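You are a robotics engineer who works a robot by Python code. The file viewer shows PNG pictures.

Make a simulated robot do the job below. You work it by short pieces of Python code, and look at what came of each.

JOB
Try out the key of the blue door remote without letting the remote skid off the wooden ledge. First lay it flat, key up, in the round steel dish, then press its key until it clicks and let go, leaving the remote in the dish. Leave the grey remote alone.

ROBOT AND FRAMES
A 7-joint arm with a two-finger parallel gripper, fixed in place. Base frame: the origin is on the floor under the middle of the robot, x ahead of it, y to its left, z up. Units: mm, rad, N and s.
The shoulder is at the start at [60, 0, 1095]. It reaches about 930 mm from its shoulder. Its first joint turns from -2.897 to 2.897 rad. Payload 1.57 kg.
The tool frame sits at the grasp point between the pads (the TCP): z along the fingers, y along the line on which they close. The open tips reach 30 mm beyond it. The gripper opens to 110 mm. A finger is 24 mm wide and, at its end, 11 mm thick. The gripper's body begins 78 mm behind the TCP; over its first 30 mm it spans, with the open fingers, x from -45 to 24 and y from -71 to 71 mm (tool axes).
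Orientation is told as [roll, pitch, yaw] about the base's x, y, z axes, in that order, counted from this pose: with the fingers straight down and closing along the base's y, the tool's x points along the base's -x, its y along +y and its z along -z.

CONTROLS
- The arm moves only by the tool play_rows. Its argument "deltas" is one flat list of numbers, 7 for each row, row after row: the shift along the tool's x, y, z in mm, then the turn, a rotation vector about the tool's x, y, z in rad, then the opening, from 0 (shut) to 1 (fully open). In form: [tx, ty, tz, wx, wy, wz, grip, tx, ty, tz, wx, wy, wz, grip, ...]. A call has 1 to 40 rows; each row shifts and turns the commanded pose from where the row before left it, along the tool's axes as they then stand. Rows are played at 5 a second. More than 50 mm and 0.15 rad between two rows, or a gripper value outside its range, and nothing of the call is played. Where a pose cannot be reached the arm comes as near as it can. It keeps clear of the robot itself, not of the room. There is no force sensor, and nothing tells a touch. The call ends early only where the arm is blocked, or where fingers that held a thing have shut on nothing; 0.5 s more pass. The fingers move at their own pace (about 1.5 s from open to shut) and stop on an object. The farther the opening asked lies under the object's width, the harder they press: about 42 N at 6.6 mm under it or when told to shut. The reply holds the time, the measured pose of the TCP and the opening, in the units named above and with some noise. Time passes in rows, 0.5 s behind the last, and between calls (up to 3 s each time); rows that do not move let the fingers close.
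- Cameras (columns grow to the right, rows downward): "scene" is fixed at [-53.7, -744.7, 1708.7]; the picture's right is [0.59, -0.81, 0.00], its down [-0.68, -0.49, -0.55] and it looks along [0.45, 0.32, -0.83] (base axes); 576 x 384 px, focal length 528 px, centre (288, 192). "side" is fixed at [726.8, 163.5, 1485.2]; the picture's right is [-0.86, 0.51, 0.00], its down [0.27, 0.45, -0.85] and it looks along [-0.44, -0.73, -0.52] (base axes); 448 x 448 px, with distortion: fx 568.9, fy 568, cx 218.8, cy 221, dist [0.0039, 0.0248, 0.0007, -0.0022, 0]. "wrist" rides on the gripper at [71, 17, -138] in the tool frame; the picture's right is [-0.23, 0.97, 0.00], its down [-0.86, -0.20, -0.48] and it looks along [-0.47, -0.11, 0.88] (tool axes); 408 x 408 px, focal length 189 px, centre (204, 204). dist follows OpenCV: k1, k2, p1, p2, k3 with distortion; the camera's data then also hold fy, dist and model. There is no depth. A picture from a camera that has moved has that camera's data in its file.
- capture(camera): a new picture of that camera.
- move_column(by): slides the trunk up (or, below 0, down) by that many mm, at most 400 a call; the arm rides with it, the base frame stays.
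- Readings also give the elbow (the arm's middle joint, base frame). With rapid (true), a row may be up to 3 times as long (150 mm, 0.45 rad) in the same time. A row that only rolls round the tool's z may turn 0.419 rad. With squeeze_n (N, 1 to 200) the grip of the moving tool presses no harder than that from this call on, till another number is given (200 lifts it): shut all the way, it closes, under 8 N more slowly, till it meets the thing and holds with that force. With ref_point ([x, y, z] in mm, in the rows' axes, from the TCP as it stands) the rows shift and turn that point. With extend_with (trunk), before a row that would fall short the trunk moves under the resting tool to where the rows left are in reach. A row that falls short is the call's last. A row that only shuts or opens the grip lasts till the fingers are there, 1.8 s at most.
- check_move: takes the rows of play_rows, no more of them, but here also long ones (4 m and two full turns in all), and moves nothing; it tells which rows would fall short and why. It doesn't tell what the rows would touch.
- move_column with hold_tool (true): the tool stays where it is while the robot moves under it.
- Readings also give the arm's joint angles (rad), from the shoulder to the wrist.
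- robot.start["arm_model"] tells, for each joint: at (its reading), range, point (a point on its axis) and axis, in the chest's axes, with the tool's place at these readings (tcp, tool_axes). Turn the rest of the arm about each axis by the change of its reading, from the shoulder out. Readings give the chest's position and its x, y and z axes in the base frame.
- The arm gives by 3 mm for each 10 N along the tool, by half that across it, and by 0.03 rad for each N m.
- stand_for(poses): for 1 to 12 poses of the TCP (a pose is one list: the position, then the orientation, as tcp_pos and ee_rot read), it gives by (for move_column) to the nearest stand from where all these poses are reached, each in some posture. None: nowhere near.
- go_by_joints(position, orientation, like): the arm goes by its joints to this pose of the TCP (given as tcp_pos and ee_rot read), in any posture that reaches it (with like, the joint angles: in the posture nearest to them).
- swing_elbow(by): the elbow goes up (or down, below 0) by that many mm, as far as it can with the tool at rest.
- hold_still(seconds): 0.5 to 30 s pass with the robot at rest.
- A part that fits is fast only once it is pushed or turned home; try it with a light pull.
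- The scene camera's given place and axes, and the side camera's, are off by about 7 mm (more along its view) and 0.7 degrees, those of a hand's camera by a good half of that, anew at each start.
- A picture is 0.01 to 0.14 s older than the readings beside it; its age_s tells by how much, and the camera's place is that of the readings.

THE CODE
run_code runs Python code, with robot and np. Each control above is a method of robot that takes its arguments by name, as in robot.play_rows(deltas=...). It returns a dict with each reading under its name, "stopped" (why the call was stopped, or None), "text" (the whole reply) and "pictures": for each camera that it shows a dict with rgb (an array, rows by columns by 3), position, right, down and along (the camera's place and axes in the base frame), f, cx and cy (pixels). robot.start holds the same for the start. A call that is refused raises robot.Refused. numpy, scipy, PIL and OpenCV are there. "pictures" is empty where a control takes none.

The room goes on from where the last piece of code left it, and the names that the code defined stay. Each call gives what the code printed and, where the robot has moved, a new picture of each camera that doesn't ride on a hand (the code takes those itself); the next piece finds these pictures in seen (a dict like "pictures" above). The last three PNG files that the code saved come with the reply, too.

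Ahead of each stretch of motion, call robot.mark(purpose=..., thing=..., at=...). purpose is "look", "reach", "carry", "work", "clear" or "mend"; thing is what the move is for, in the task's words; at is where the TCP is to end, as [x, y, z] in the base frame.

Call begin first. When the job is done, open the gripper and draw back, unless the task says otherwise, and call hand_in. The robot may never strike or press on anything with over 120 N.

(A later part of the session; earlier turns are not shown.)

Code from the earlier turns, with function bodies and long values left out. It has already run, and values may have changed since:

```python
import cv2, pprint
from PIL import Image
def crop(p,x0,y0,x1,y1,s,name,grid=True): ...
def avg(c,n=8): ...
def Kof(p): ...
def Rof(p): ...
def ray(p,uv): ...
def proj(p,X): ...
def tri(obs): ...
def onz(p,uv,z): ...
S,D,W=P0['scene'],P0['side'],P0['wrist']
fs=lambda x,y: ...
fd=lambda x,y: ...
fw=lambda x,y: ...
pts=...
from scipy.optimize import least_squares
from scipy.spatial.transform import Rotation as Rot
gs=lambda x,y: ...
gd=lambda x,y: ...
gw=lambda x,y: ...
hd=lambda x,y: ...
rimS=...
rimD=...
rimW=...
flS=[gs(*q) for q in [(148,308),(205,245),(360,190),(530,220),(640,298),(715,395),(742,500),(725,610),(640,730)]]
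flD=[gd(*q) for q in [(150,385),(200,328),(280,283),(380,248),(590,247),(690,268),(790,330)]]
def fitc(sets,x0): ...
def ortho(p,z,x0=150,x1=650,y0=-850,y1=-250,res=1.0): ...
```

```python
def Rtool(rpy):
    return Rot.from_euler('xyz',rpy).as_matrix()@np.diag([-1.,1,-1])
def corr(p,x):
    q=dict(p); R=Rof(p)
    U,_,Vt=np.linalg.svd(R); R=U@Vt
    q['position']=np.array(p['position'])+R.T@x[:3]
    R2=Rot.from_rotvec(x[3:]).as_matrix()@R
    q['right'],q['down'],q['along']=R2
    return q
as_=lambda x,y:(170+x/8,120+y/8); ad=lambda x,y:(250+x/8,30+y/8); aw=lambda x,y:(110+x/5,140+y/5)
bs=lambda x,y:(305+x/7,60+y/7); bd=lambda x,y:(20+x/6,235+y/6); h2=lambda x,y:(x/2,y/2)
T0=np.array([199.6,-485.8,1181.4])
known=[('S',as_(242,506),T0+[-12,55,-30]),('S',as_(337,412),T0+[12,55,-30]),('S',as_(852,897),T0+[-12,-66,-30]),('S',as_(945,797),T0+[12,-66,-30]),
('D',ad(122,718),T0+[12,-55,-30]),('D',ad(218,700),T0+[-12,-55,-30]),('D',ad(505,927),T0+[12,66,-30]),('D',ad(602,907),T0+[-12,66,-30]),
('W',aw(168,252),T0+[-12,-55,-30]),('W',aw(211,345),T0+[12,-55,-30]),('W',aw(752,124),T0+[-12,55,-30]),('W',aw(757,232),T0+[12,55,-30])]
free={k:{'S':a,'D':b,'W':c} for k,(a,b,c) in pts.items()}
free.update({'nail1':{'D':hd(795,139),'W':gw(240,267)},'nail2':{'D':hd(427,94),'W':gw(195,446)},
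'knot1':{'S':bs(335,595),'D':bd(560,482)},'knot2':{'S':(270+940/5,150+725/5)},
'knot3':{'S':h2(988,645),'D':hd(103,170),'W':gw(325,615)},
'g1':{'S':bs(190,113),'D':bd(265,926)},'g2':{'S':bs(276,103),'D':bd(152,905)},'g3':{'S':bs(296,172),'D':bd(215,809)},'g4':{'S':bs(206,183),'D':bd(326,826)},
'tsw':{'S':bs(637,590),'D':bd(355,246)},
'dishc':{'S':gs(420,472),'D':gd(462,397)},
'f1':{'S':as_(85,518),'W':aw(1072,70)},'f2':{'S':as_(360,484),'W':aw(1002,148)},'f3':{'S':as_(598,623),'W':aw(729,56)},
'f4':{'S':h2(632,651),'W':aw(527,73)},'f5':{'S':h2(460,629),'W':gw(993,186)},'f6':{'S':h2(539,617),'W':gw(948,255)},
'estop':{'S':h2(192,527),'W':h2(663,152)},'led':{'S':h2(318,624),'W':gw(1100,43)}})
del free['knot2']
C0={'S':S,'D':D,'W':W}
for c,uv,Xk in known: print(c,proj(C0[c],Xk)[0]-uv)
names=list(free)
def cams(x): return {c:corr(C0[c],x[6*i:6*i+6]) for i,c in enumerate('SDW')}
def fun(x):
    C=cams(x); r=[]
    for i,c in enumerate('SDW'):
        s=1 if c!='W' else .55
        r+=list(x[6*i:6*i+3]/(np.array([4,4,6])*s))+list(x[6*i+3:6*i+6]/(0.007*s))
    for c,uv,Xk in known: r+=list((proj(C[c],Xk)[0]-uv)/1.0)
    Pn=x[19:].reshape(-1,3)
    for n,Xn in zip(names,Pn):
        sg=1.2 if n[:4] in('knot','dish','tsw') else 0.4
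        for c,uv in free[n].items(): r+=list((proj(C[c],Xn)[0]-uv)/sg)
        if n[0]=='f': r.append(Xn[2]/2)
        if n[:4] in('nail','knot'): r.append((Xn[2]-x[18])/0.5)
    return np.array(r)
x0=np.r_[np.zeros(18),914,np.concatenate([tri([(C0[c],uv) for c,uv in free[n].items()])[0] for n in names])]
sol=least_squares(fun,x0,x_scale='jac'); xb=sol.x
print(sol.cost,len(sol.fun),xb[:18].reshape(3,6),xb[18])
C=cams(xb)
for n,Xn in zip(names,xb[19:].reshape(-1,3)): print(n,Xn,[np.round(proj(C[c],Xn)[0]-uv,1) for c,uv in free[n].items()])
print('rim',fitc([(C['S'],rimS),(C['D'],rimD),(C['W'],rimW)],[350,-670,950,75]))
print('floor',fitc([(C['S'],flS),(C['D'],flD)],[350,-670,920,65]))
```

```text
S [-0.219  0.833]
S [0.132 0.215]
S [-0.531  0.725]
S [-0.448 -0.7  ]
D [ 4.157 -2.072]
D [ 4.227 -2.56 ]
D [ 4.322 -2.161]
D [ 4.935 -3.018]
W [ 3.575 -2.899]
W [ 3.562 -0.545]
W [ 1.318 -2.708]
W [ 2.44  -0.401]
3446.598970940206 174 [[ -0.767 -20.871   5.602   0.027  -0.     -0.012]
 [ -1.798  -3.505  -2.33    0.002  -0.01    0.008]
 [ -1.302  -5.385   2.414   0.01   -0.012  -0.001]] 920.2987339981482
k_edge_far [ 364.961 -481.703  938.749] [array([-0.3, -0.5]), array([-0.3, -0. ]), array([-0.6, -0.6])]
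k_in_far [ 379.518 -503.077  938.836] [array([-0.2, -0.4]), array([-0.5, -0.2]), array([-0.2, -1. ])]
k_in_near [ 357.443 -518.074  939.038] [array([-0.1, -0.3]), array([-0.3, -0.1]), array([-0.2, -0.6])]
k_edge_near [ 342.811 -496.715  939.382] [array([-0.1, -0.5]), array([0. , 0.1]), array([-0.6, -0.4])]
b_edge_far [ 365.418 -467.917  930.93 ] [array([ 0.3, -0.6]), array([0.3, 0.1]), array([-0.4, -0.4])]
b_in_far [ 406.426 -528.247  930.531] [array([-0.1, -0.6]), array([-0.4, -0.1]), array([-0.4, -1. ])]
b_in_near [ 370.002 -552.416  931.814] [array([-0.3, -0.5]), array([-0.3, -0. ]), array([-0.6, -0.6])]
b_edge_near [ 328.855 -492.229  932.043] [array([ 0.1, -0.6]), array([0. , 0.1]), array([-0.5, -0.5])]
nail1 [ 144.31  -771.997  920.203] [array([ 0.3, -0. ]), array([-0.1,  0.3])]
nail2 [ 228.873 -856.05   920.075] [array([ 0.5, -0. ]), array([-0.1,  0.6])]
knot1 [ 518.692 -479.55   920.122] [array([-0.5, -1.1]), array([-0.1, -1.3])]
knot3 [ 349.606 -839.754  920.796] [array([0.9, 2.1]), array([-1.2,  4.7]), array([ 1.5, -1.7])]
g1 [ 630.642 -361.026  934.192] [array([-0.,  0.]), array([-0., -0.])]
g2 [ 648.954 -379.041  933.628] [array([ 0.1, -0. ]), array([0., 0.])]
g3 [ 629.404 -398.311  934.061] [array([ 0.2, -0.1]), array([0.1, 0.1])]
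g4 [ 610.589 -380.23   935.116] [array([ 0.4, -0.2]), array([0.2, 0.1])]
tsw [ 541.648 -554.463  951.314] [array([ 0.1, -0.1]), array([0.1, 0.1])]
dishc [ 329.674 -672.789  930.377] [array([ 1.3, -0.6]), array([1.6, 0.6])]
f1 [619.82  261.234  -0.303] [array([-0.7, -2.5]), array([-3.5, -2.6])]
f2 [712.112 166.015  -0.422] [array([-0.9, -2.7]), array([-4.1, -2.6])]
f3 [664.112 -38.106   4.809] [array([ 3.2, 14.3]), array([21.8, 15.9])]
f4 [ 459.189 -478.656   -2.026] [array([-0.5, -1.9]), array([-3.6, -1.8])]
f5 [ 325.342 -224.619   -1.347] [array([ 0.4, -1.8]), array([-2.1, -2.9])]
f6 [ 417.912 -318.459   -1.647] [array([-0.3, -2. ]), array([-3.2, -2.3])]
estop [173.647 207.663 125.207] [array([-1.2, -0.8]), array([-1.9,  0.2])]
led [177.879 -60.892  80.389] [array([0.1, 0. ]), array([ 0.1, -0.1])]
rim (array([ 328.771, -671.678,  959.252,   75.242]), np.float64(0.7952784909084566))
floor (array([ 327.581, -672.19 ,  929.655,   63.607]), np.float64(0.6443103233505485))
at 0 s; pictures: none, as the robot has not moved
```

```python
del free['f3']; free['knot3'].pop('S')
names=list(free)
x0=np.r_[np.zeros(18),914,np.concatenate([tri([(C0[c],uv) for c,uv in free[n].items()])[0] for n in names])]
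sol=least_squares(fun,x0,x_scale='jac',loss='soft_l1',f_scale=2); xb=sol.x
print(sol.cost,len(sol.fun),xb[:18].reshape(3,6),xb[18])
C=cams(xb)
for n,Xn in zip(names,xb[19:].reshape(-1,3)): print(n,Xn,[np.round(proj(C[c],Xn)[0]-uv,1) for c,uv in free[n].items()])
for c,uv,Xk in known: print(c,proj(C[c],Xk)[0]-uv)
print('rim',fitc([(C['S'],rimS),(C['D'],rimD),(C['W'],rimW)],[350,-670,950,75]))
print('floor',fitc([(C['S'],flS),(C['D'],flD)],[350,-670,920,65]))
cov=np.linalg.inv(sol.jac.T@sol.jac); print(np.sqrt(np.diag(cov))[18:25])
for yaw in (-0.97,2.17):
    print(robot.stand_for(poses=[[372,-512,950,0,0,yaw],[372,-512,1040,0,0,yaw],[333,-673,1030,0,0,yaw],[333,-673,960,0,0,yaw]])['text'])
```

```text
29.23755408476694 167 [[ 1.052 -3.114  2.958  0.006  0.002 -0.004]
 [-0.985 -2.171 -2.055 -0.001 -0.009  0.004]
 [ 2.278 -2.179  1.717  0.003 -0.002  0.003]] 921.9982348224446
k_edge_far [ 365.085 -481.542  940.93 ] [array([-0.1, -0. ]), array([-0.1, -0. ]), array([-0.1, -0.1])]
k_in_far [ 379.65  -502.828  941.212] [array([-0. ,  0.1]), array([-0.3, -0.2]), array([ 0.3, -0.3])]
k_in_near [ 357.535 -517.966  941.33 ] [array([-0.1,  0.1]), array([-0.2, -0.1]), array([ 0.2, -0.1])]
k_edge_near [ 342.893 -496.697  941.461] [array([ 0. , -0.1]), array([0.2, 0.1]), array([-0.2,  0.1])]
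b_edge_far [ 365.56  -467.765  933.142] [array([0.5, 0. ]), array([0.5, 0.1]), array([0.1, 0.2])]
b_in_far [ 406.614 -527.803  933.305] [array([-0.1,  0. ]), array([-0.2, -0.1]), array([ 0.2, -0.2])]
b_in_near [ 370.134 -552.195  934.428] [array([-0.3,  0. ]), array([-0.2, -0. ]), array([-0.1, -0. ])]
b_edge_near [ 328.97  -492.276  934.065] [array([ 0.2, -0.2]), array([0.2, 0.1]), array([-0.2, -0.1])]
nail1 [ 143.142 -774.332  921.905] [array([ 0.1, -0.1]), array([0. , 0.1])]
nail2 [ 227.755 -858.803  921.91 ] [array([0.2, 0. ]), array([-0.1,  0.3])]
knot1 [ 519.876 -478.114  922.004] [array([-0.3,  0.2]), array([-0.3, -0.1])]
knot3 [ 346.13  -847.453  922.176] [array([-1.2,  3.8]), array([-0.9, -2.4])]
g1 [ 631.646 -357.038  941.433] [array([-0.1,  0.1]), array([-0.1, -0. ])]
g2 [ 649.801 -374.895  941.102] [array([-0.1,  0.1]), array([-0.1, -0. ])]
g3 [ 630.338 -394.441  941.056] [array([ 0., -0.]), array([0., 0.])]
g4 [ 611.661 -376.533  941.848] [array([ 0.3, -0.1]), array([0.2, 0.1])]
tsw [ 542.378 -552.177  956.268] [array([-0.1,  0. ]), array([-0., -0.])]
dishc [ 329.958 -672.458  933.703] [array([ 1.2, -0.5]), array([1.5, 0.5])]
f1 [631.129 272.985   0.012] [array([ 0.2, -0. ]), array([ 0.2, -0.2])]
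f2 [725.01  178.631  -0.065] [array([-0.1, -0.2]), array([-0.5, -0.1])]
f4 [ 473.08  -470.414   -0.22 ] [array([-0.4,  0.1]), array([-0.4,  1. ])]
f5 [ 336.548 -217.171    0.257] [array([0.3, 0.2]), array([ 0.8, -0.2])]
f6 [ 430.253 -310.474   -0.043] [array([-0.2,  0.1]), array([-0.1,  0.4])]
estop [162.761 122.96  275.683] [array([0.1, 0.1]), array([ 0.1, -0. ])]
led [ 163.907 -129.668  266.555] [array([0., 0.]), array([ 0., -0.])]
S [-0.278  0.495]
S [ 0.082 -0.258]
S [-0.159  0.473]
S [-0.062 -1.091]
D [-0.245  0.184]
D [-0.221 -0.248]
D [-0.362  0.405]
D [ 0.183 -0.395]
W [ 0.327 -1.544]
W [0.527 0.913]
W [-0.846 -1.113]
W [0.325 1.311]
rim (array([ 328.585, -671.804,  961.875,   75.299]), np.float64(0.663403036241523))
floor (array([ 328.254, -671.74 ,  933.044,   63.548]), np.float64(0.5823070739483533))
[2.349 1.207 0.998 1.596 1.263 1.038 1.642]
by: None
by: None
at 0 s; pictures: scene, side
```

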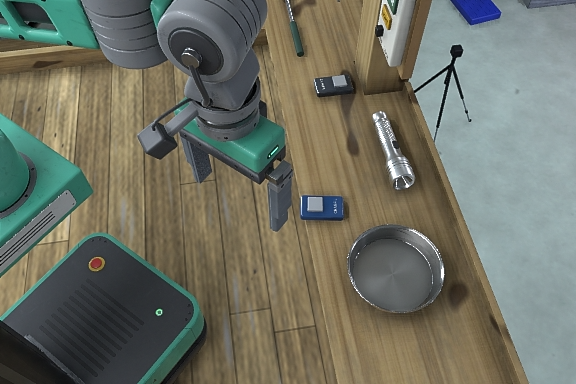

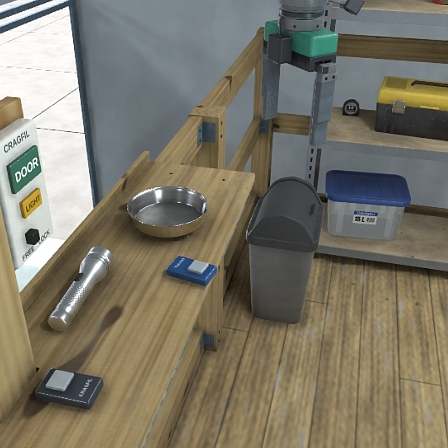

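```python
AM=robot.start['arm_model']
q0=np.array(AM['at']); AX=np.array(AM['axis']); PT=np.array(AM['point']); RG=np.array(AM['range'])
def fk(q,chest=np.array([-0.7,0.5,1094.2])):
    R=np.eye(3); t=np.zeros(3); js=[]
    for i in range(7):
        js.append(R@PT[i]+t+chest)
        Ri=Rot.from_rotvec(AX[i]/np.linalg.norm(AX[i])*(q[i]-q0[i])).as_matrix()
        t=t+R@(PT[i]-Ri@PT[i]); R=R@Ri
    return R@np.array(AM['tcp'])+t+chest, R@np.array(AM['tool_axes']).T, np.array(js)
# reach of the wrist by height
from scipy.optimize import minimize
for h in (-50,0,50,100,150,200,250):
    def f(v):
        q=q0.copy(); q[1:4]=v; w=fk(q)[2][5]-[59.3,0.6,1094.3]; return -np.hypot(w[0],w[1])+0.5*(w[2]-h)**2
    r=minimize(f,[1.,0.1,0.3],bounds=RG[1:4]); print(h,-r.fun,r.x)
def Rlean(yaw,lean):  # fingers lean outwards along the heading
    return Rot.from_euler('z',yaw).as_matrix()@Rot.from_euler('y',-lean).as_matrix()@np.diag([-1.,1,-1])
def rpy(R): return Rot.from_matrix(R@np.diag([-1.,1,-1])).as_euler('xyz')
for lean in (0,0.1,0.15,0.2,0.25,0.3,0.35,0.4):
    R=Rlean(-0.97,lean); out=[]
    for tip in ([368,-510,925],[368,-510,990],[328,-672,985],[328,-672,936],[322,-655,945]):
        p=np.array(tip)-30*R[:,2]
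        out.append(robot.stand_for(poses=[list(map(float,np.r_[p,rpy(R)]))])['text'])
    print(lean,out)
```

```text
-50 325.1617994994493 [2.059 1.658 1.464]
0 301.4466140453591 [2.059 1.658 1.612]
50 267.37984300360847 [2.059 1.658 1.774]
100 218.66087939390982 [2.059 1.658 1.961]
150 141.32013819448665 [2.046 1.658 2.211]
200 659.510774308265 [ 1.276 -0.232  0.333]
250 642.2546697338333 [ 1.2   -0.232  0.333]
0 ['by: 0.0', 'by: 0.0', 'by: None', 'by: None', 'by: None']
0.1 ['by: 0.0', 'by: 0.0', 'by: None', 'by: None', 'by: None']
0.15 ['by: 0.0', 'by: 0.0', 'by: None', 'by: None', 'by: None']
0.2 ['by: 0.0', 'by: 0.0', 'by: None', 'by: None', 'by: None']
0.25 ['by: 0.0', 'by: 0.0', 'by: None', 'by: None', 'by: 0.0']
0.3 ['by: 0.0', 'by: 0.0', 'by: None', 'by: 0.0', 'by: 0.0']
0.35 ['by: 0.0', 'by: 0.0', 'by: 0.0', 'by: 0.0', 'by: 0.0']
0.4 ['by: 0.0', 'by: 0.0', 'by: 0.0', 'by: 0.0', 'by: 0.0']
at 0 s; pictures: scene, side
```

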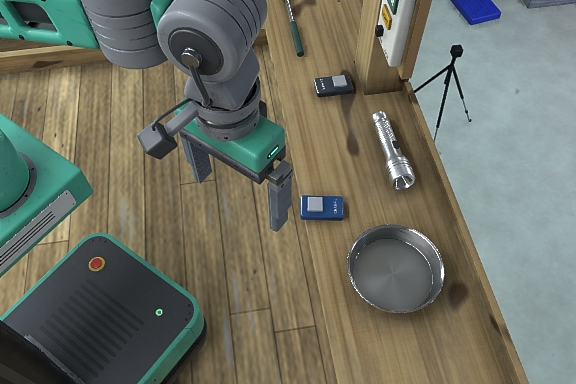

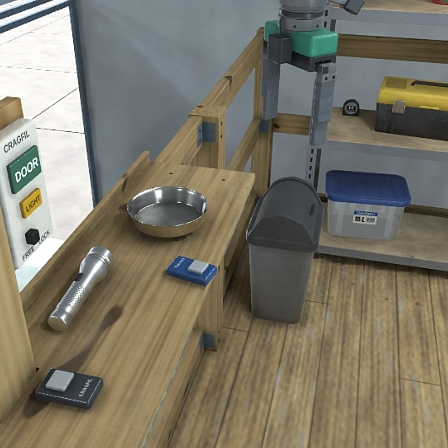

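```python
XB=dict(zip(names,xb[19:].reshape(-1,3)))
rc=np.mean([XB[k] for k in XB if k[:2]=='b_'],0); kc=np.mean([XB[k] for k in XB if k[:2]=='k_'],0)
ax=XB['b_in_far']+XB['b_in_near']-XB['b_edge_far']-XB['b_edge_near']; yaw=np.arctan2(ax[1],ax[0])
print(rc,kc,yaw,np.linalg.norm(ax)/2)
cmd={'p':T0.copy(),'R':Rtool([0,0.0005,0]),'g':1.0}
def ease(t): return 0.5-0.5*np.cos(np.pi*t)
def bez(Pc,t):
    Pc=[np.array(p,float) for p in Pc]
    while len(Pc)>1: Pc=[(1-t)*a+t*b for a,b in zip(Pc[:-1],Pc[1:])]
    return Pc[0]
def seg(start,ctrl,R1,g1,n,e=ease):
    p0,R0,g0=start; rv=Rot.from_matrix(R0.T@R1).as_rotvec(); out=[]
    for i in range(1,n+1):
        s=e(i/n); out.append((bez([p0]+list(ctrl),s),R0@Rot.from_rotvec(rv*s).as_matrix(),g0+(g1-g0)*s))
    return out
def cur(): return (cmd['p'],cmd['R'],cmd['g'])
def rows(poses):
    p,R,_=cur(); out=[]
    for p1,R1,g in poses:
        out+=list(R.T@(p1-p))+list(Rot.from_matrix(R.T@R1).as_rotvec())+[g]; p,R=p1,R1
    return [float(v) for v in out]
def play(poses,**kw):
    r=robot.play_rows(deltas=rows(poses),**kw)
    cmd['p'],cmd['R'],cmd['g']=poses[-1]
    print(r['text']); print('stopped',r['stopped'],'cmd',cmd['p'],rpy(cmd['R']))
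    return r
LEAN=0.37
Rg=Rlean(yaw,LEAN); Rd=Rlean(-1.12,LEAN)
tipg=np.array([rc[0],rc[1],928.]); pg=tipg-30*Rg[:,2]
pd=np.array([328,-672,939.])-30*Rd[:,2]
up=np.array([0,0,1.])
path1=seg(cur(),[pg+130*up,pg+40*up],Rg,0.68,13)
rw=np.array(rows(path1)).reshape(-1,7); print(np.linalg.norm(rw[:,:3],axis=1),np.linalg.norm(rw[:,3:6],axis=1))
full=path1+[(pg,Rg,.68),(pg+55*up,Rg,.4),(pd+44*up,Rd,.4),(pd,Rd,.4)]
print(robot.check_move(deltas=rows(full))['text'])
```

```text
[ 367.819 -510.01   933.735] [ 361.291 -499.758  941.233] -0.9699431667760596 72.714732976841
[ 5.453 15.694 24.068 29.734 32.359 32.149 29.743 25.99  21.651 17.158
 12.56   7.727  2.617] [0.015 0.044 0.071 0.093 0.11  0.121 0.125 0.121 0.11  0.093 0.071 0.044
 0.015]
would fall short: row 7, 8, 9, 10, 11, 12, 13, 14, 15, 16, 17 (row 7: joint 4, 5 at its end (1 is at the shoulder); short by 11.0 mm and 0.052 rad; another posture of the arm reaches the last pose; with extend_with the robot looks for a place from which the rows are in reach)
at 0 s; pictures: scene, side
```

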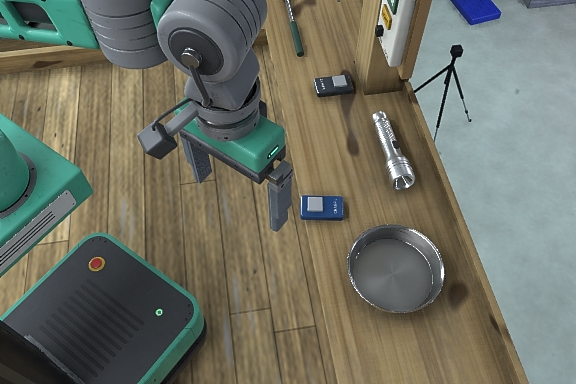

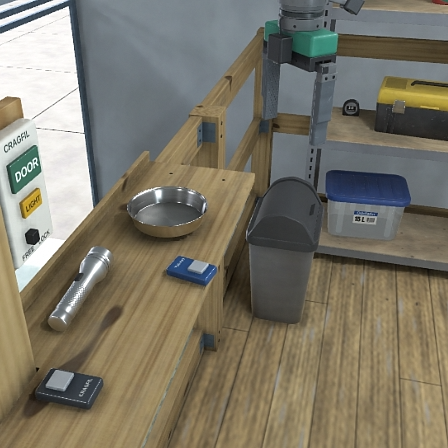

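```python
SH=np.array([59.3,0.6])
def az(p): return np.arctan2(p[1]-SH[1],p[0]-SH[0])
def Rgen(head,lean,yaw): return Rlean(head,lean)@Rot.from_euler('z',-(yaw-head)).as_matrix()
n=13; path1=[]
for i in range(1,n+1):
    s=ease(i/n); p=bez([cmd['p'],pg+130*up,pg+40*up],s)
    path1.append((p,Rgen(az(p)+(yaw-az(pg))*s**3,LEAN*s,yaw*s),1-0.32*s))
rw=np.array(rows(path1)).reshape(-1,7); print(np.linalg.norm(rw[:,:3],axis=1),np.linalg.norm(rw[:,3:6],axis=1)); print(path1[-1][1]-Rg)
yd=az([328,-672]); print(yd)
Rd=Rlean(yd,LEAN); pd=np.array([328,-672,939.])-30*Rd[:,2]
full=path1+[(pg,Rg,.68),(pg+55*up,Rg,.4),(pd+44*up,Rd,.4),(pd,Rd,.4)]
print(robot.check_move(deltas=rows(full))['text'])
for ex in (5,10,20):
    e=ex*np.array([np.cos(yd),np.sin(yd),0])
    full=path1+[(pg,Rg,.68),(pg+55*up,Rg,.4),(pd+44*up+e,Rd,.4),(pd+e,Rd,.4)]
    print(ex,robot.check_move(deltas=rows(full))['text'])
```

```text
[ 5.453 15.694 24.068 29.734 32.359 32.149 29.743 25.99  21.651 17.158
 12.56   7.727  2.617] [0.015 0.044 0.071 0.094 0.111 0.122 0.126 0.122 0.112 0.095 0.072 0.045
 0.015]
[[0. 0. 0.]
 [0. 0. 0.]
 [0. 0. 0.]]
-1.1907258023879854
every row is in reach
5 every row is in reach
10 every row is in reach
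20 every row is in reach
at 0 s; pictures: scene, side
```

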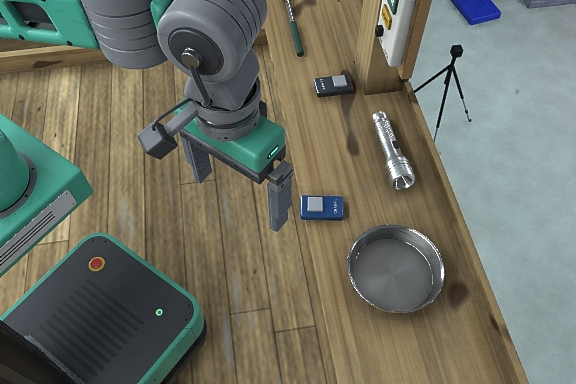

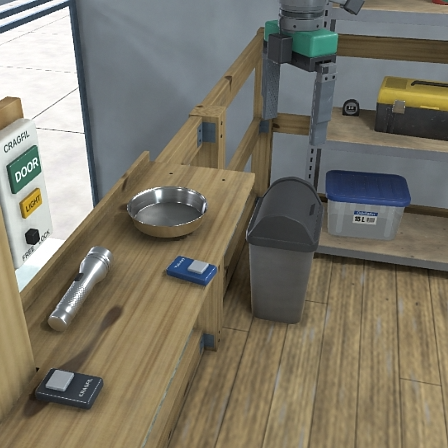

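```python
LEAN=0.33
Rg=Rlean(yaw,LEAN); Rd=Rlean(yd,LEAN); pg=tipg-30*Rg[:,2]; pd=np.array([328,-672,939.])-30*Rd[:,2]
n=13; path1=[]
for i in range(1,n+1):
    s=ease(i/n); p=bez([cmd['p'],pg+125*up,pg+32*up],s)
    path1.append((p,Rgen(az(p)+(yaw-az(pg))*s**3,LEAN*s,yaw*s),0.64))
full=path1+[(pg,Rg,.64),(pg+55*up,Rg,.4),(pd+44*up,Rd,.4),(pd,Rd,.4)]
t=robot.check_move(deltas=rows(full))['text']; print(t)
if t.startswith('every'):
    robot.mark(purpose='reach',thing='blue door remote',at=[float(v) for v in pg])
    r1=play(path1)
    P1={c:avg(c,6) for c in ['scene','side','wrist']}
    crop(P1['wrist'],80,80,340,300,4,'c.png'); crop(P1['scene'],260,140,380,250,8,'a.png'); crop(P1['side'],140,190,260,310,8,'b.png')
```

```text
every row is in reach
time: 3.0
tcp_pos: [362.6, -502.5, 988.2]
ee_rot: [-0.005, -0.327, -0.97]
width: 69.9
joint angles: [1.04, 0.246, 0.386, 1.4, -0.026, 0.784, -0.049]
elbow: [139.9, -138.6, 1352.1]
joints allow a turn about the tool's z of: [2.967, -2.967]
trunk travel left (down, up): [-502.0, 88.0]
chest position: [-0.5, 0.6, 1094.2]
chest axes: [[1.0, 0.0, -0.0002], [0.0, 1.0, 0.0], [0.0002, 0.0, 1.0]]
stopped None cmd [ 362.323 -501.991  988.381] [-0.   -0.33 -0.97]
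at 3 s; pictures: scene, side, c.png, a.png, b.png
```

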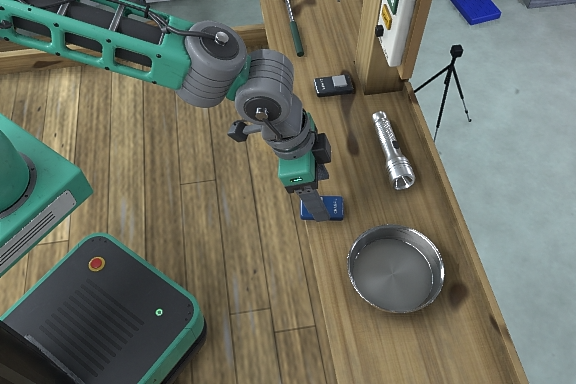

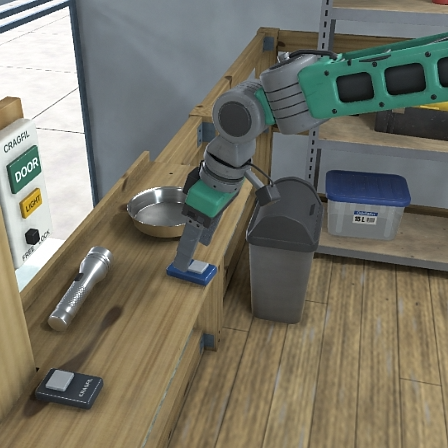

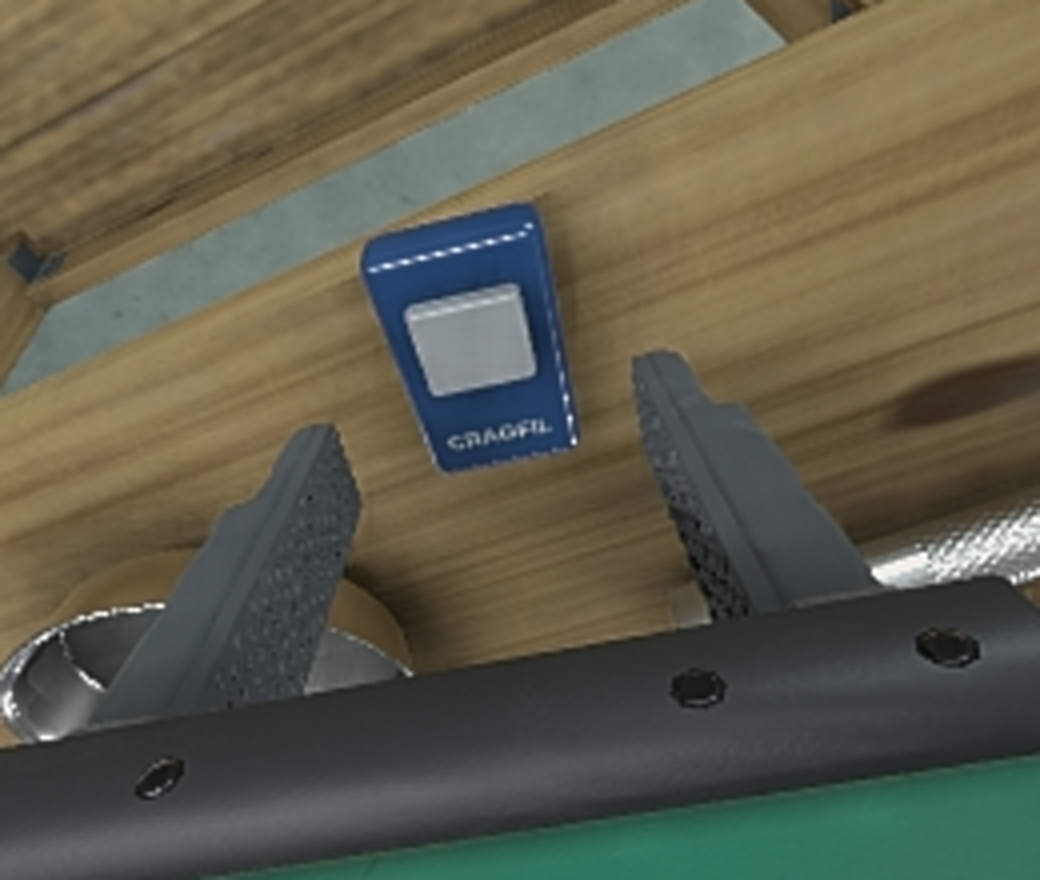

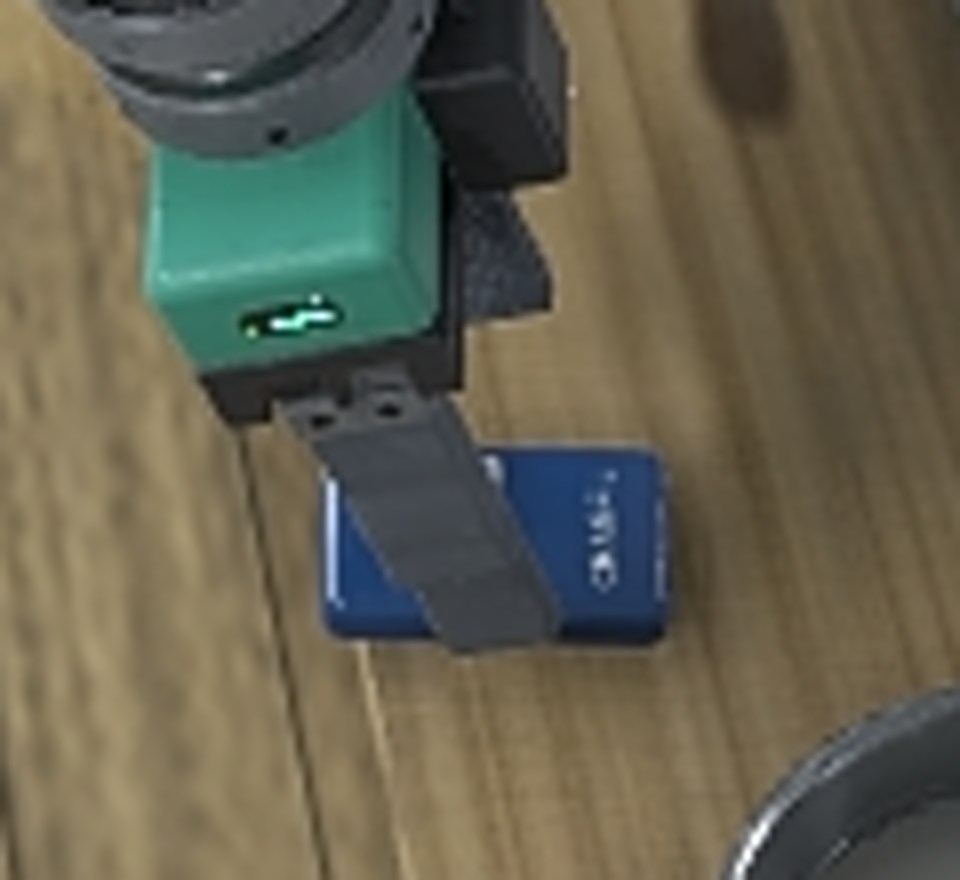

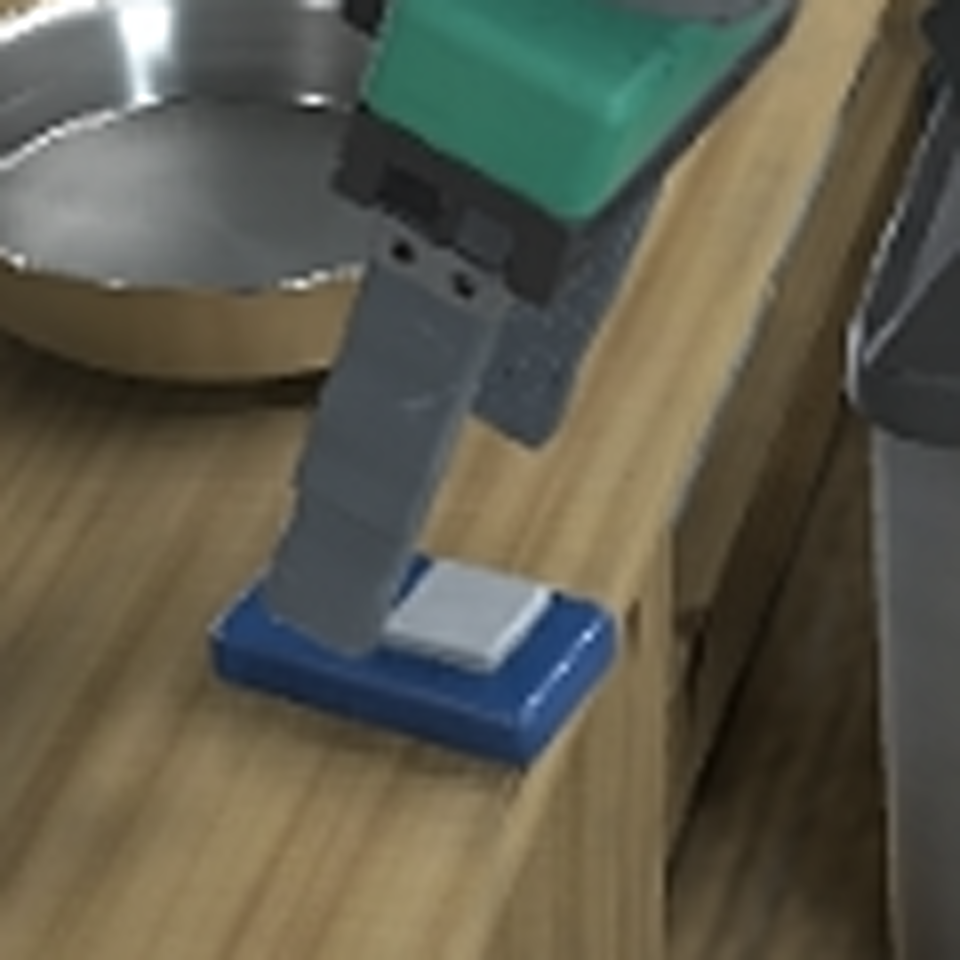

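```python
cw=lambda x,y:(80+x/4,80+y/4); cs=lambda x,y:(260+x/8,140+y/8); cd=lambda x,y:(140+x/8,190+y/8)
T1=np.array([362.5,-502.3,988.3]); R1=Rtool([-0.004,-0.328,-0.97])
tl=lambda x,y,z:T1+R1@np.array([x,y,z])
C0['V']=P1['wrist']
def cams(x):
    o={c:corr(C0[c],x[6*i:6*i+6]) for i,c in enumerate('SDW')}
    for c in C0:
        if c not in o: o[c]=corr(C0[c],x[12:18])
    return o
C=cams(xb)
k2=[('V',cw(333,423),tl(12,-35,30)),('V',cw(363,505),tl(-12,-35,30)),('V',cw(633,356),tl(12,35,30)),('V',cw(639,438),tl(-12,35,30)),
('S',cs(555,308),tl(-12,35,30)),('S',cs(452,657),tl(12,-46,30)),('S',cs(563,638),tl(-12,-46,30)),
('D',cd(542,453),tl(12,-35,30)),('D',cd(355,662),tl(12,46,30)),('D',cd(258,608),tl(-12,46,30))]
for c,uv,Xk in k2: print(c,proj(C[c],Xk)[0]-uv)
nv={'k_edge_far':cw(519,290),'k_in_far':cw(538,374),'k_in_near':cw(433,398),'k_edge_near':cw(403,316),'b_in_far':cw(581,447),'b_in_near':cw(438,478),'b_edge_far':cw(543,218),'b_edge_near':cw(358,266)}
for k,uv in nv.items(): print(k,proj(C['V'],XB[k])[0]-uv); free[k]['V']=uv
known+=k2
sol=least_squares(fun,xb,x_scale='jac',loss='soft_l1',f_scale=2); xb=sol.x
print(sol.cost,len(sol.fun),xb[:18].reshape(3,6),xb[18])
C=cams(xb); XB=dict(zip(names,xb[19:].reshape(-1,3)))
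for n,Xn in list(XB.items())[:12]: print(n,Xn,[np.round(proj(C[c],Xn)[0]-uv,1) for c,uv in free[n].items()])
for c,uv,Xk in k2: print(c,proj(C[c],Xk)[0]-uv)
rc=np.mean([XB[k] for k in XB if k[:2]=='b_'],0); kc=np.mean([XB[k] for k in XB if k[:2]=='k_'],0)
ax=XB['b_in_far']+XB['b_in_near']-XB['b_edge_far']-XB['b_edge_near']; print(rc,kc,np.arctan2(ax[1],ax[0]))
print('rim',fitc([(C['S'],rimS),(C['D'],rimD),(C['W'],rimW)],[350,-670,950,75]))
print('floor',fitc([(C['S'],flS),(C['D'],flD)],[350,-670,920,65]))
# ledge height from wood grain
def hp(im):
    g=im.mean(2); return cv2.GaussianBlur(g,(0,0),1.2)-cv2.GaussianBlur(g,(0,0),5)
for box in [(420,490,-500,-440),(270,330,-585,-560),(410,470,-570,-540)]:
    for a,b in ('VS','VD','SD'):
        zs=np.arange(910,932,0.5); sc=[np.corrcoef(hp(ortho(C[a],z,*box)).ravel(),hp(ortho(C[b],z,*box)).ravel())[0,1] for z in zs]
        print(box,a,b,zs[np.argmax(sc)],round(max(sc),2))
crop(P1['wrist'],160,120,240,205,12,'a.png')
```

```text
V [-2.221 -0.722]
V [-1.968  0.063]
V [-4.758  0.34 ]
V [-2.604  2.933]
S [0.153 1.262]
S [-0.313  0.752]
S [-0.001  1.041]
D [-0.883  0.7  ]
D [0.12 0.96]
D [-0.765  0.079]
k_edge_far [-2.94   0.049]
k_in_far [-2.663  0.571]
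k_in_near [-1.551  0.039]
k_edge_near [-1.699  0.165]
b_in_far [-1.922 -0.078]
b_in_near [-1.868 -0.212]
b_edge_far [-3.288  1.005]
b_edge_near [-3.342  0.037]
50.2110380269365 203 [[ 1.928 -1.335  0.109  0.003  0.003 -0.004]
 [-1.06  -2.104 -5.757 -0.    -0.008  0.002]
 [ 0.167 -2.27   1.934  0.005 -0.006  0.004]] 921.6974020955604
k_edge_far [ 366.427 -481.687  940.243] [array([-0. , -0.1]), array([-0.2, -0. ]), array([0.1, 0. ]), array([-0.2, -0.1])]
k_in_far [ 381.043 -502.811  940.311] [array([-0., -0.]), array([-0.3,  0. ]), array([ 0.5, -0.3]), array([-0.2,  0.1])]
k_in_near [ 358.253 -518.527  940.696] [array([0. , 0.3]), array([-0. , -0.3]), array([ 0.2, -0.1]), array([ 0.2, -0. ])]
k_edge_near [ 343.473 -497.154  940.765] [array([0. , 0.2]), array([ 0.3, -0.1]), array([-0.1, -0. ]), array([0.3, 0. ])]
b_edge_far [ 366.957 -467.337  932.079] [array([ 0.4, -0.1]), array([0.6, 0.5]), array([0.5, 0.2]), array([-0.2,  0.2])]
b_in_far [ 407.948 -528.195  932.758] [array([ 0., -0.]), array([-0.2, -0.2]), array([ 0.2, -0.2]), array([-0.1, -0.1])]
b_in_near [ 371.322 -552.762  933.937] [array([-0.1, -0.1]), array([-0.3, -0.2]), array([-0.1,  0.1]), array([-0.1, -0.2])]
b_edge_near [ 330.434 -492.487  933.229] [array([ 0.4, -0.4]), array([-0. ,  0.2]), array([0.1, 0.1]), array([-0.3, -0.1])]
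nail1 [ 144.176 -774.649  921.601] [array([ 0. , -0.2]), array([0.1, 0. ])]
nail2 [ 228.995 -859.018  921.625] [array([0.3, 0.1]), array([-0.1,  0.3])]
knot1 [ 521.674 -478.128  921.691] [array([-0.3,  0.1]), array([-0.2, -0.1])]
knot3 [ 347.612 -847.826  921.874] [array([-1.1,  3.9]), array([-1. , -2.2])]
V [-0.815 -0.983]
V [-0.674 -0.154]
V [-3.132  0.138]
V [-1.14  2.75]
S [-0.301  1.478]
S [-0.729  0.793]
S [-0.467  1.073]
D [-0.287  0.265]
D [0.857 0.434]
D [ 0.016 -0.394]
[ 369.165 -510.195  933.001] [ 362.299 -500.045  940.504] -0.9764056370417001
rim (array([ 329.482, -672.732,  961.199,   75.539]), np.float64(0.7008792458801107))
floor (array([ 329.194, -672.681,  932.294,   63.731]), np.float64(0.6503787580789777))
(420, 490, -500, -440) V S 920.0 0.88
(420, 490, -500, -440) V D 919.5 0.89
(420, 490, -500, -440) S D 919.5 0.98
(270, 330, -585, -560) V S 921.0 0.81
(270, 330, -585, -560) V D 922.5 0.85
(270, 330, -585, -560) S D 919.0 0.95
(410, 470, -570, -540) V S 920.5 0.51
(410, 470, -570, -540) V D 920.5 0.5
(410, 470, -570, -540) S D 920.0 0.94
at 3 s; pictures: a.png
```

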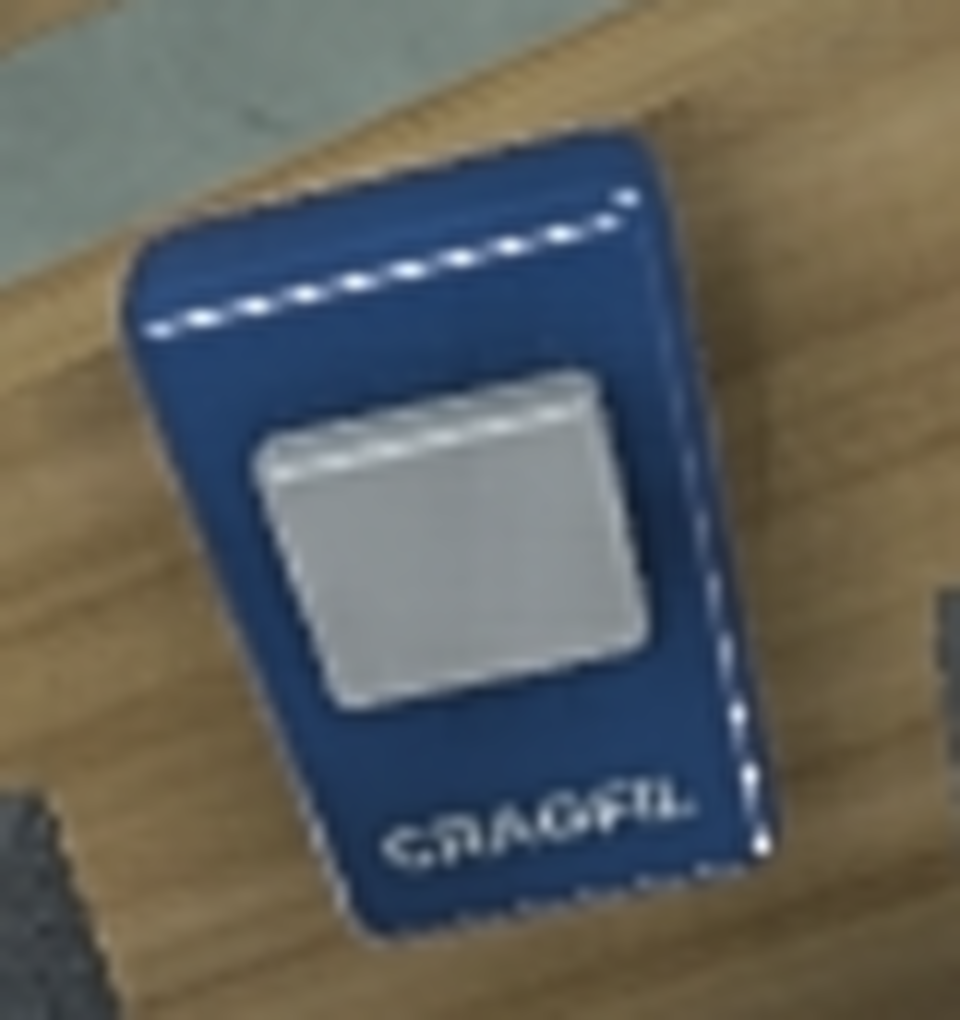

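```python
tipg=np.array([368.8,-511.0,926.0]); pg=tipg-30*Rg[:,2]
robot.mark(purpose='reach',thing='blue door remote',at=[float(v) for v in pg])
path=seg(cur(),[pg],Rg,0.64,5)+[(pg,Rg,0.0),(pg,Rg,0.0)]
r2=play(path,squeeze_n=20)
P2={c:avg(c,6) for c in ['scene','side','wrist']}
crop(P2['wrist'],80,80,340,300,4,'c.png'); crop(P2['scene'],260,140,380,250,8,'a.png'); crop(P2['side'],140,190,260,310,8,'b.png')
```

```text
time: 6.7
tcp_pos: [362.2, -505.0, 954.7]
ee_rot: [-0.005, -0.329, -0.968]
width: 43.9
joint angles: [1.042, 0.279, 0.417, 1.407, -0.026, 0.71, -0.052]
elbow: [148.9, -146.6, 1339.9]
joints allow a turn about the tool's z of: [2.967, -2.793]
trunk travel left (down, up): [-502.0, 88.0]
chest position: [-0.7, 0.5, 1094.2]
chest axes: [[1.0, 0.0, 0.0], [0.0, 1.0, 0.0001], [0.0, -0.0001, 1.0]]
stopped None cmd [ 363.304 -502.981  954.381] [-0.   -0.33 -0.97]
at 7 s; pictures: scene, side, c.png, a.png, b.png
```

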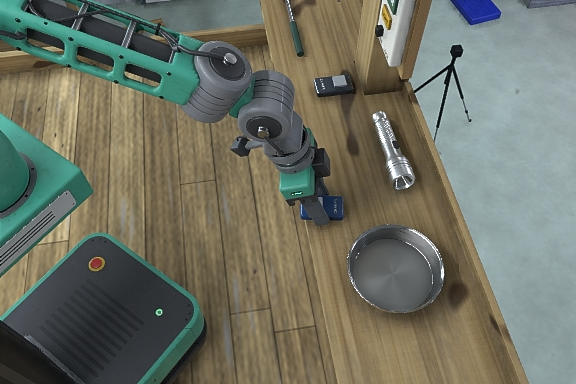

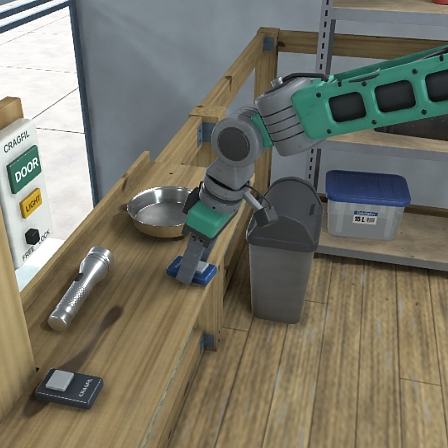

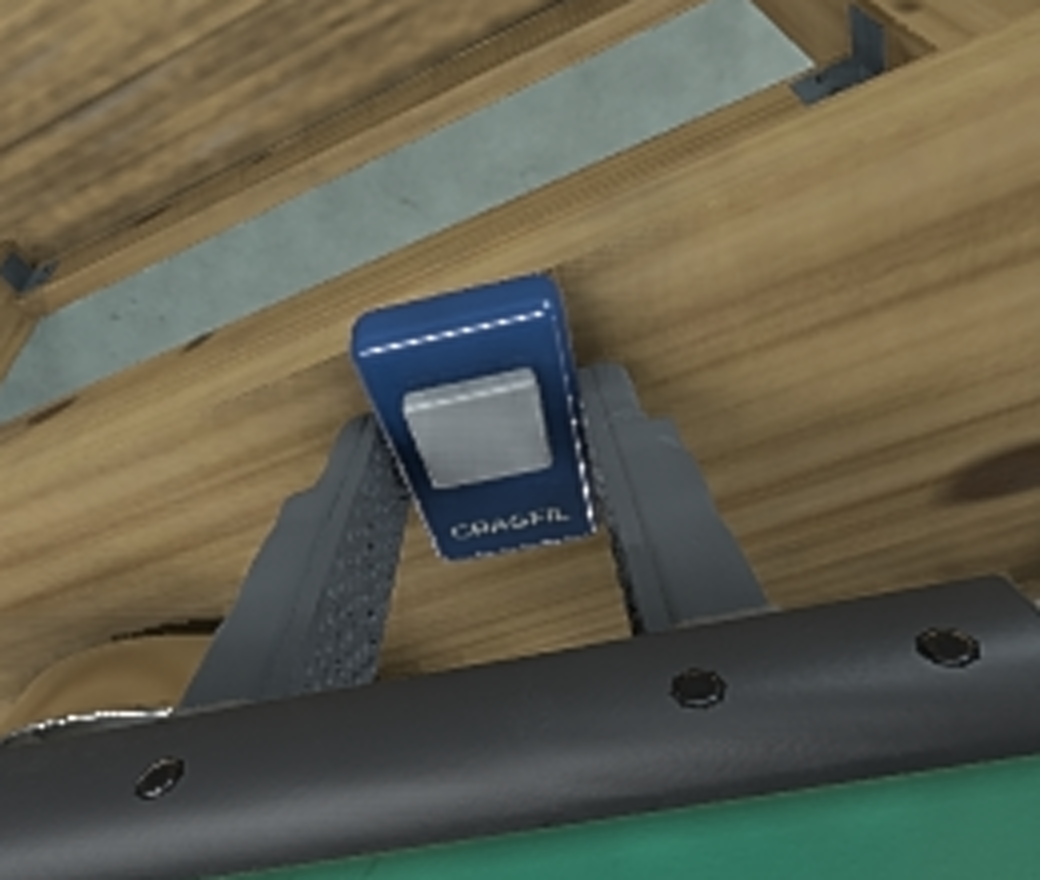

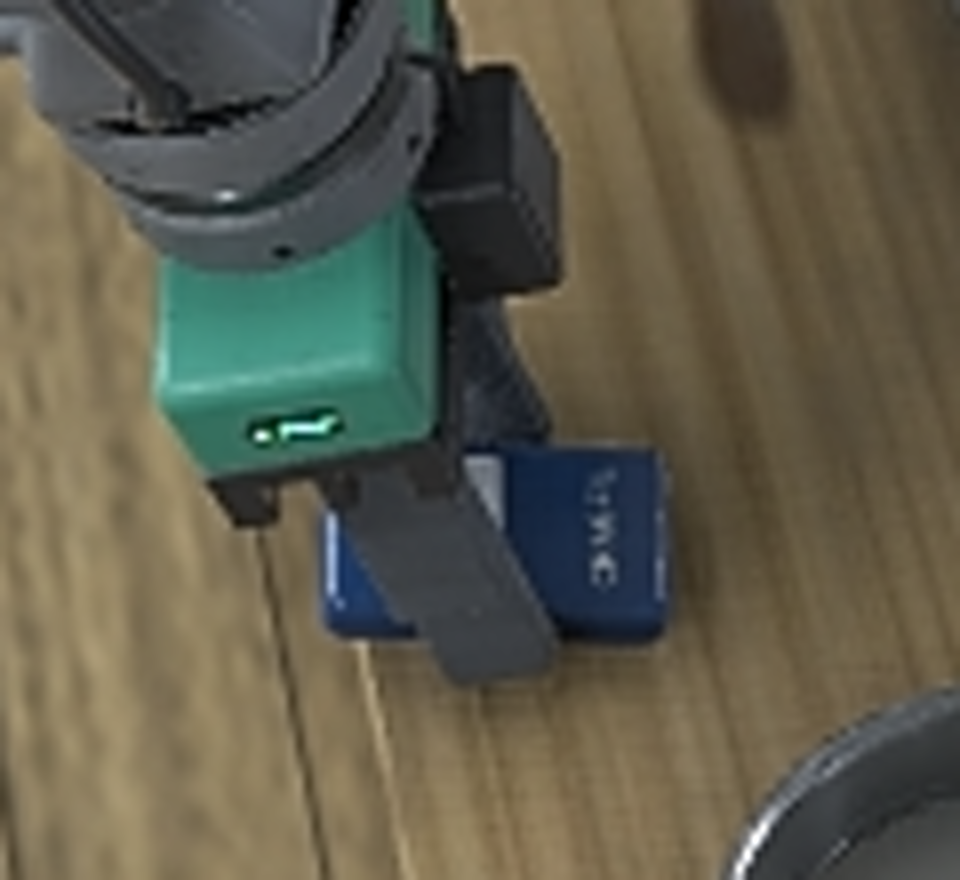

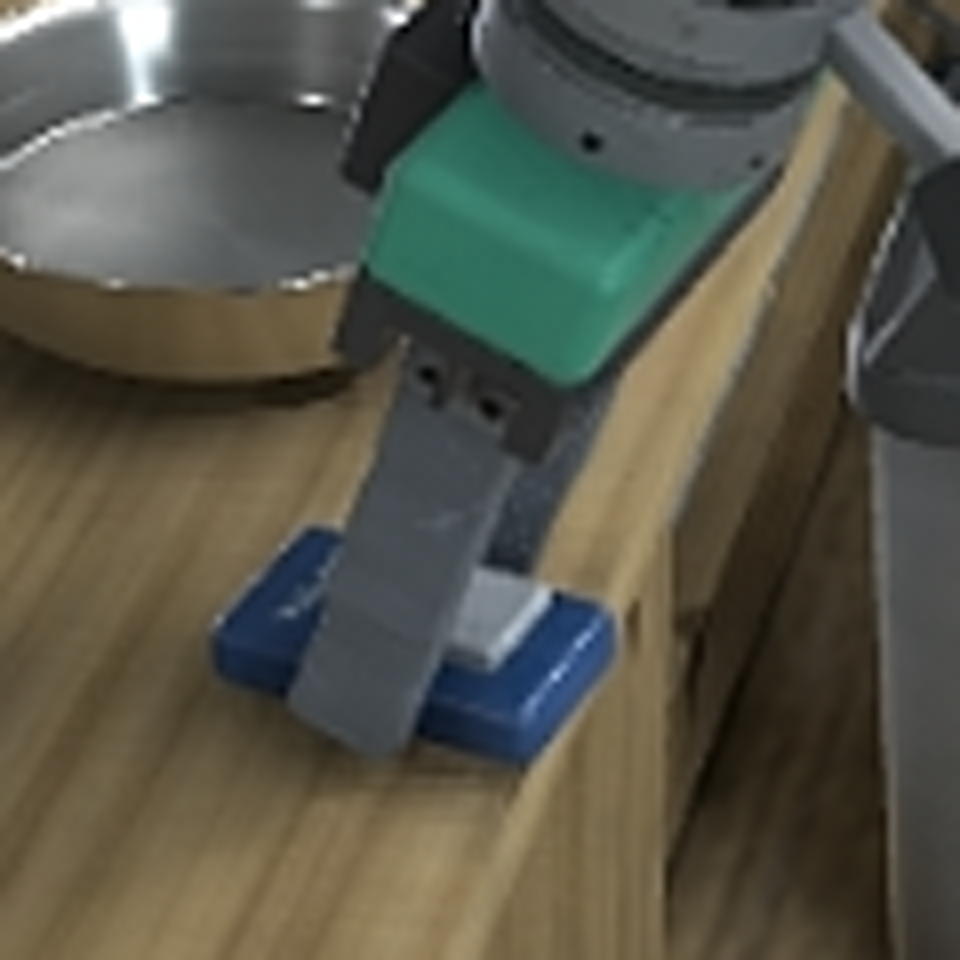

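```python
def sync(r):
    cmd['p']=np.array(r['tcp_pos'],float); cmd['R']=Rtool(r['ee_rot'])
sync(r2); pG=cmd['p'].copy(); RG_=cmd['R'].copy()
Rd=Rot.from_euler('z',yd-yaw).as_matrix()@RG_
rem_t=RG_.T@(np.array([369.0,-510.3,920])-pG)   # bottom centre of the remote in the tool frame
dishc=np.array([329.3,-672.7,932.3])
pd=dishc-Rd@rem_t; print(rem_t,pd)
corn=[RG_.T@(np.r_[XB[k][:2],920]-pG) for k in XB if k[:2]=='b_']+[np.array([12,s*34,30.]) for s in(1,-1)]
path=seg(cur(),[pG+80*up,pG+80*up+(pd-pG)*[.45,.45,0],pd+62*up,pd+55*up,pd+14*up],Rd,0.0,16)
for p,R,g in path:
    Q=np.array([p+R@c for c in corn]); d=np.hypot(np.linalg.norm(Q[:,:2]-dishc[:2],axis=1)-75,Q[:,2]-961)
    print(p,round(d.min(),1),round(Q[:,2].min(),1))
print(robot.check_move(deltas=rows(path))['text'])
```

```text
[ 3.431  2.774 35.482] [ 323.826 -666.039  967.   ]
[ 362.184 -505.066  958.47 ] 63.9 923.8
[ 361.957 -506.018  968.805] 57.5 934.1
[ 361.057 -509.797  983.153] 48.4 948.5
[ 358.941 -518.677  998.296] 37.4 963.6
[ 355.256 -534.141 1011.401] 26.3 976.7
[ 350.059 -555.95  1020.716] 25.1 986.0
[ 343.888 -581.848 1025.716] 32.0 991.0
[ 337.616 -608.166 1026.756] 32.2 992.1
[ 332.151 -631.102 1024.536] 29.2 989.8
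[ 328.104 -648.087 1019.723] 27.4 985.0
[ 325.611 -658.546 1012.883] 29.5 978.2
[ 324.387 -663.686 1004.669] 30.7 970.0
[ 323.941 -665.557  996.046] 31.4 961.3
[ 323.837 -665.993  988.327] 32.7 953.6
[ 323.826 -666.039  982.938] 34.4 948.2
[ 323.826 -666.039  981.   ] 35.2 946.3
every row is in reach
at 7 s; pictures: scene, side
```

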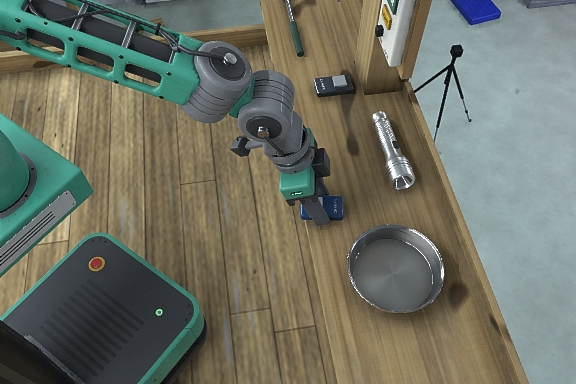

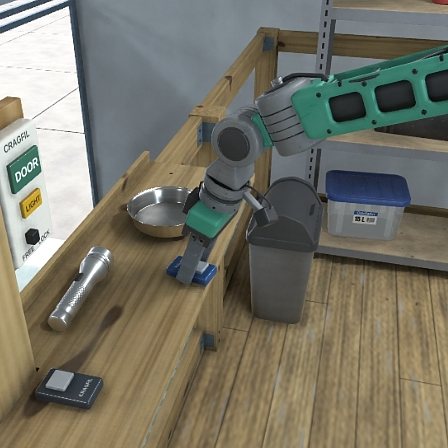

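```python
robot.mark(purpose='carry',thing='blue door remote',at=[float(v) for v in pd])
r3=play(path)
P3={c:avg(c,6) for c in ['scene','side','wrist']}
crop(P3['wrist'],80,80,340,300,4,'c.png'); crop(P3['scene'],335,205,455,320,8,'a.png'); crop(P3['side'],110,140,230,260,8,'b.png')
```

```text
time: 10.3
tcp_pos: [324.4, -664.2, 978.6]
ee_rot: [-0.003, -0.327, -1.19]
width: 43.9
joint angles: [1.19, 0.824, 0.178, 0.787, 0.005, 1.025, -0.005]
elbow: [158.6, -246.6, 1252.9]
joints allow a turn about the tool's z of: [2.967, -2.967]
trunk travel left (down, up): [-502.0, 88.0]
chest position: [-0.7, 0.4, 1094.2]
chest axes: [[1.0, 0.0, 0.0], [0.0, 1.0, 0.0002], [0.0, -0.0002, 1.0]]
stopped None cmd [ 323.826 -666.039  981.   ] [-0.005 -0.329 -1.189]
at 10 s; pictures: scene, side, c.png, a.png, b.png
```

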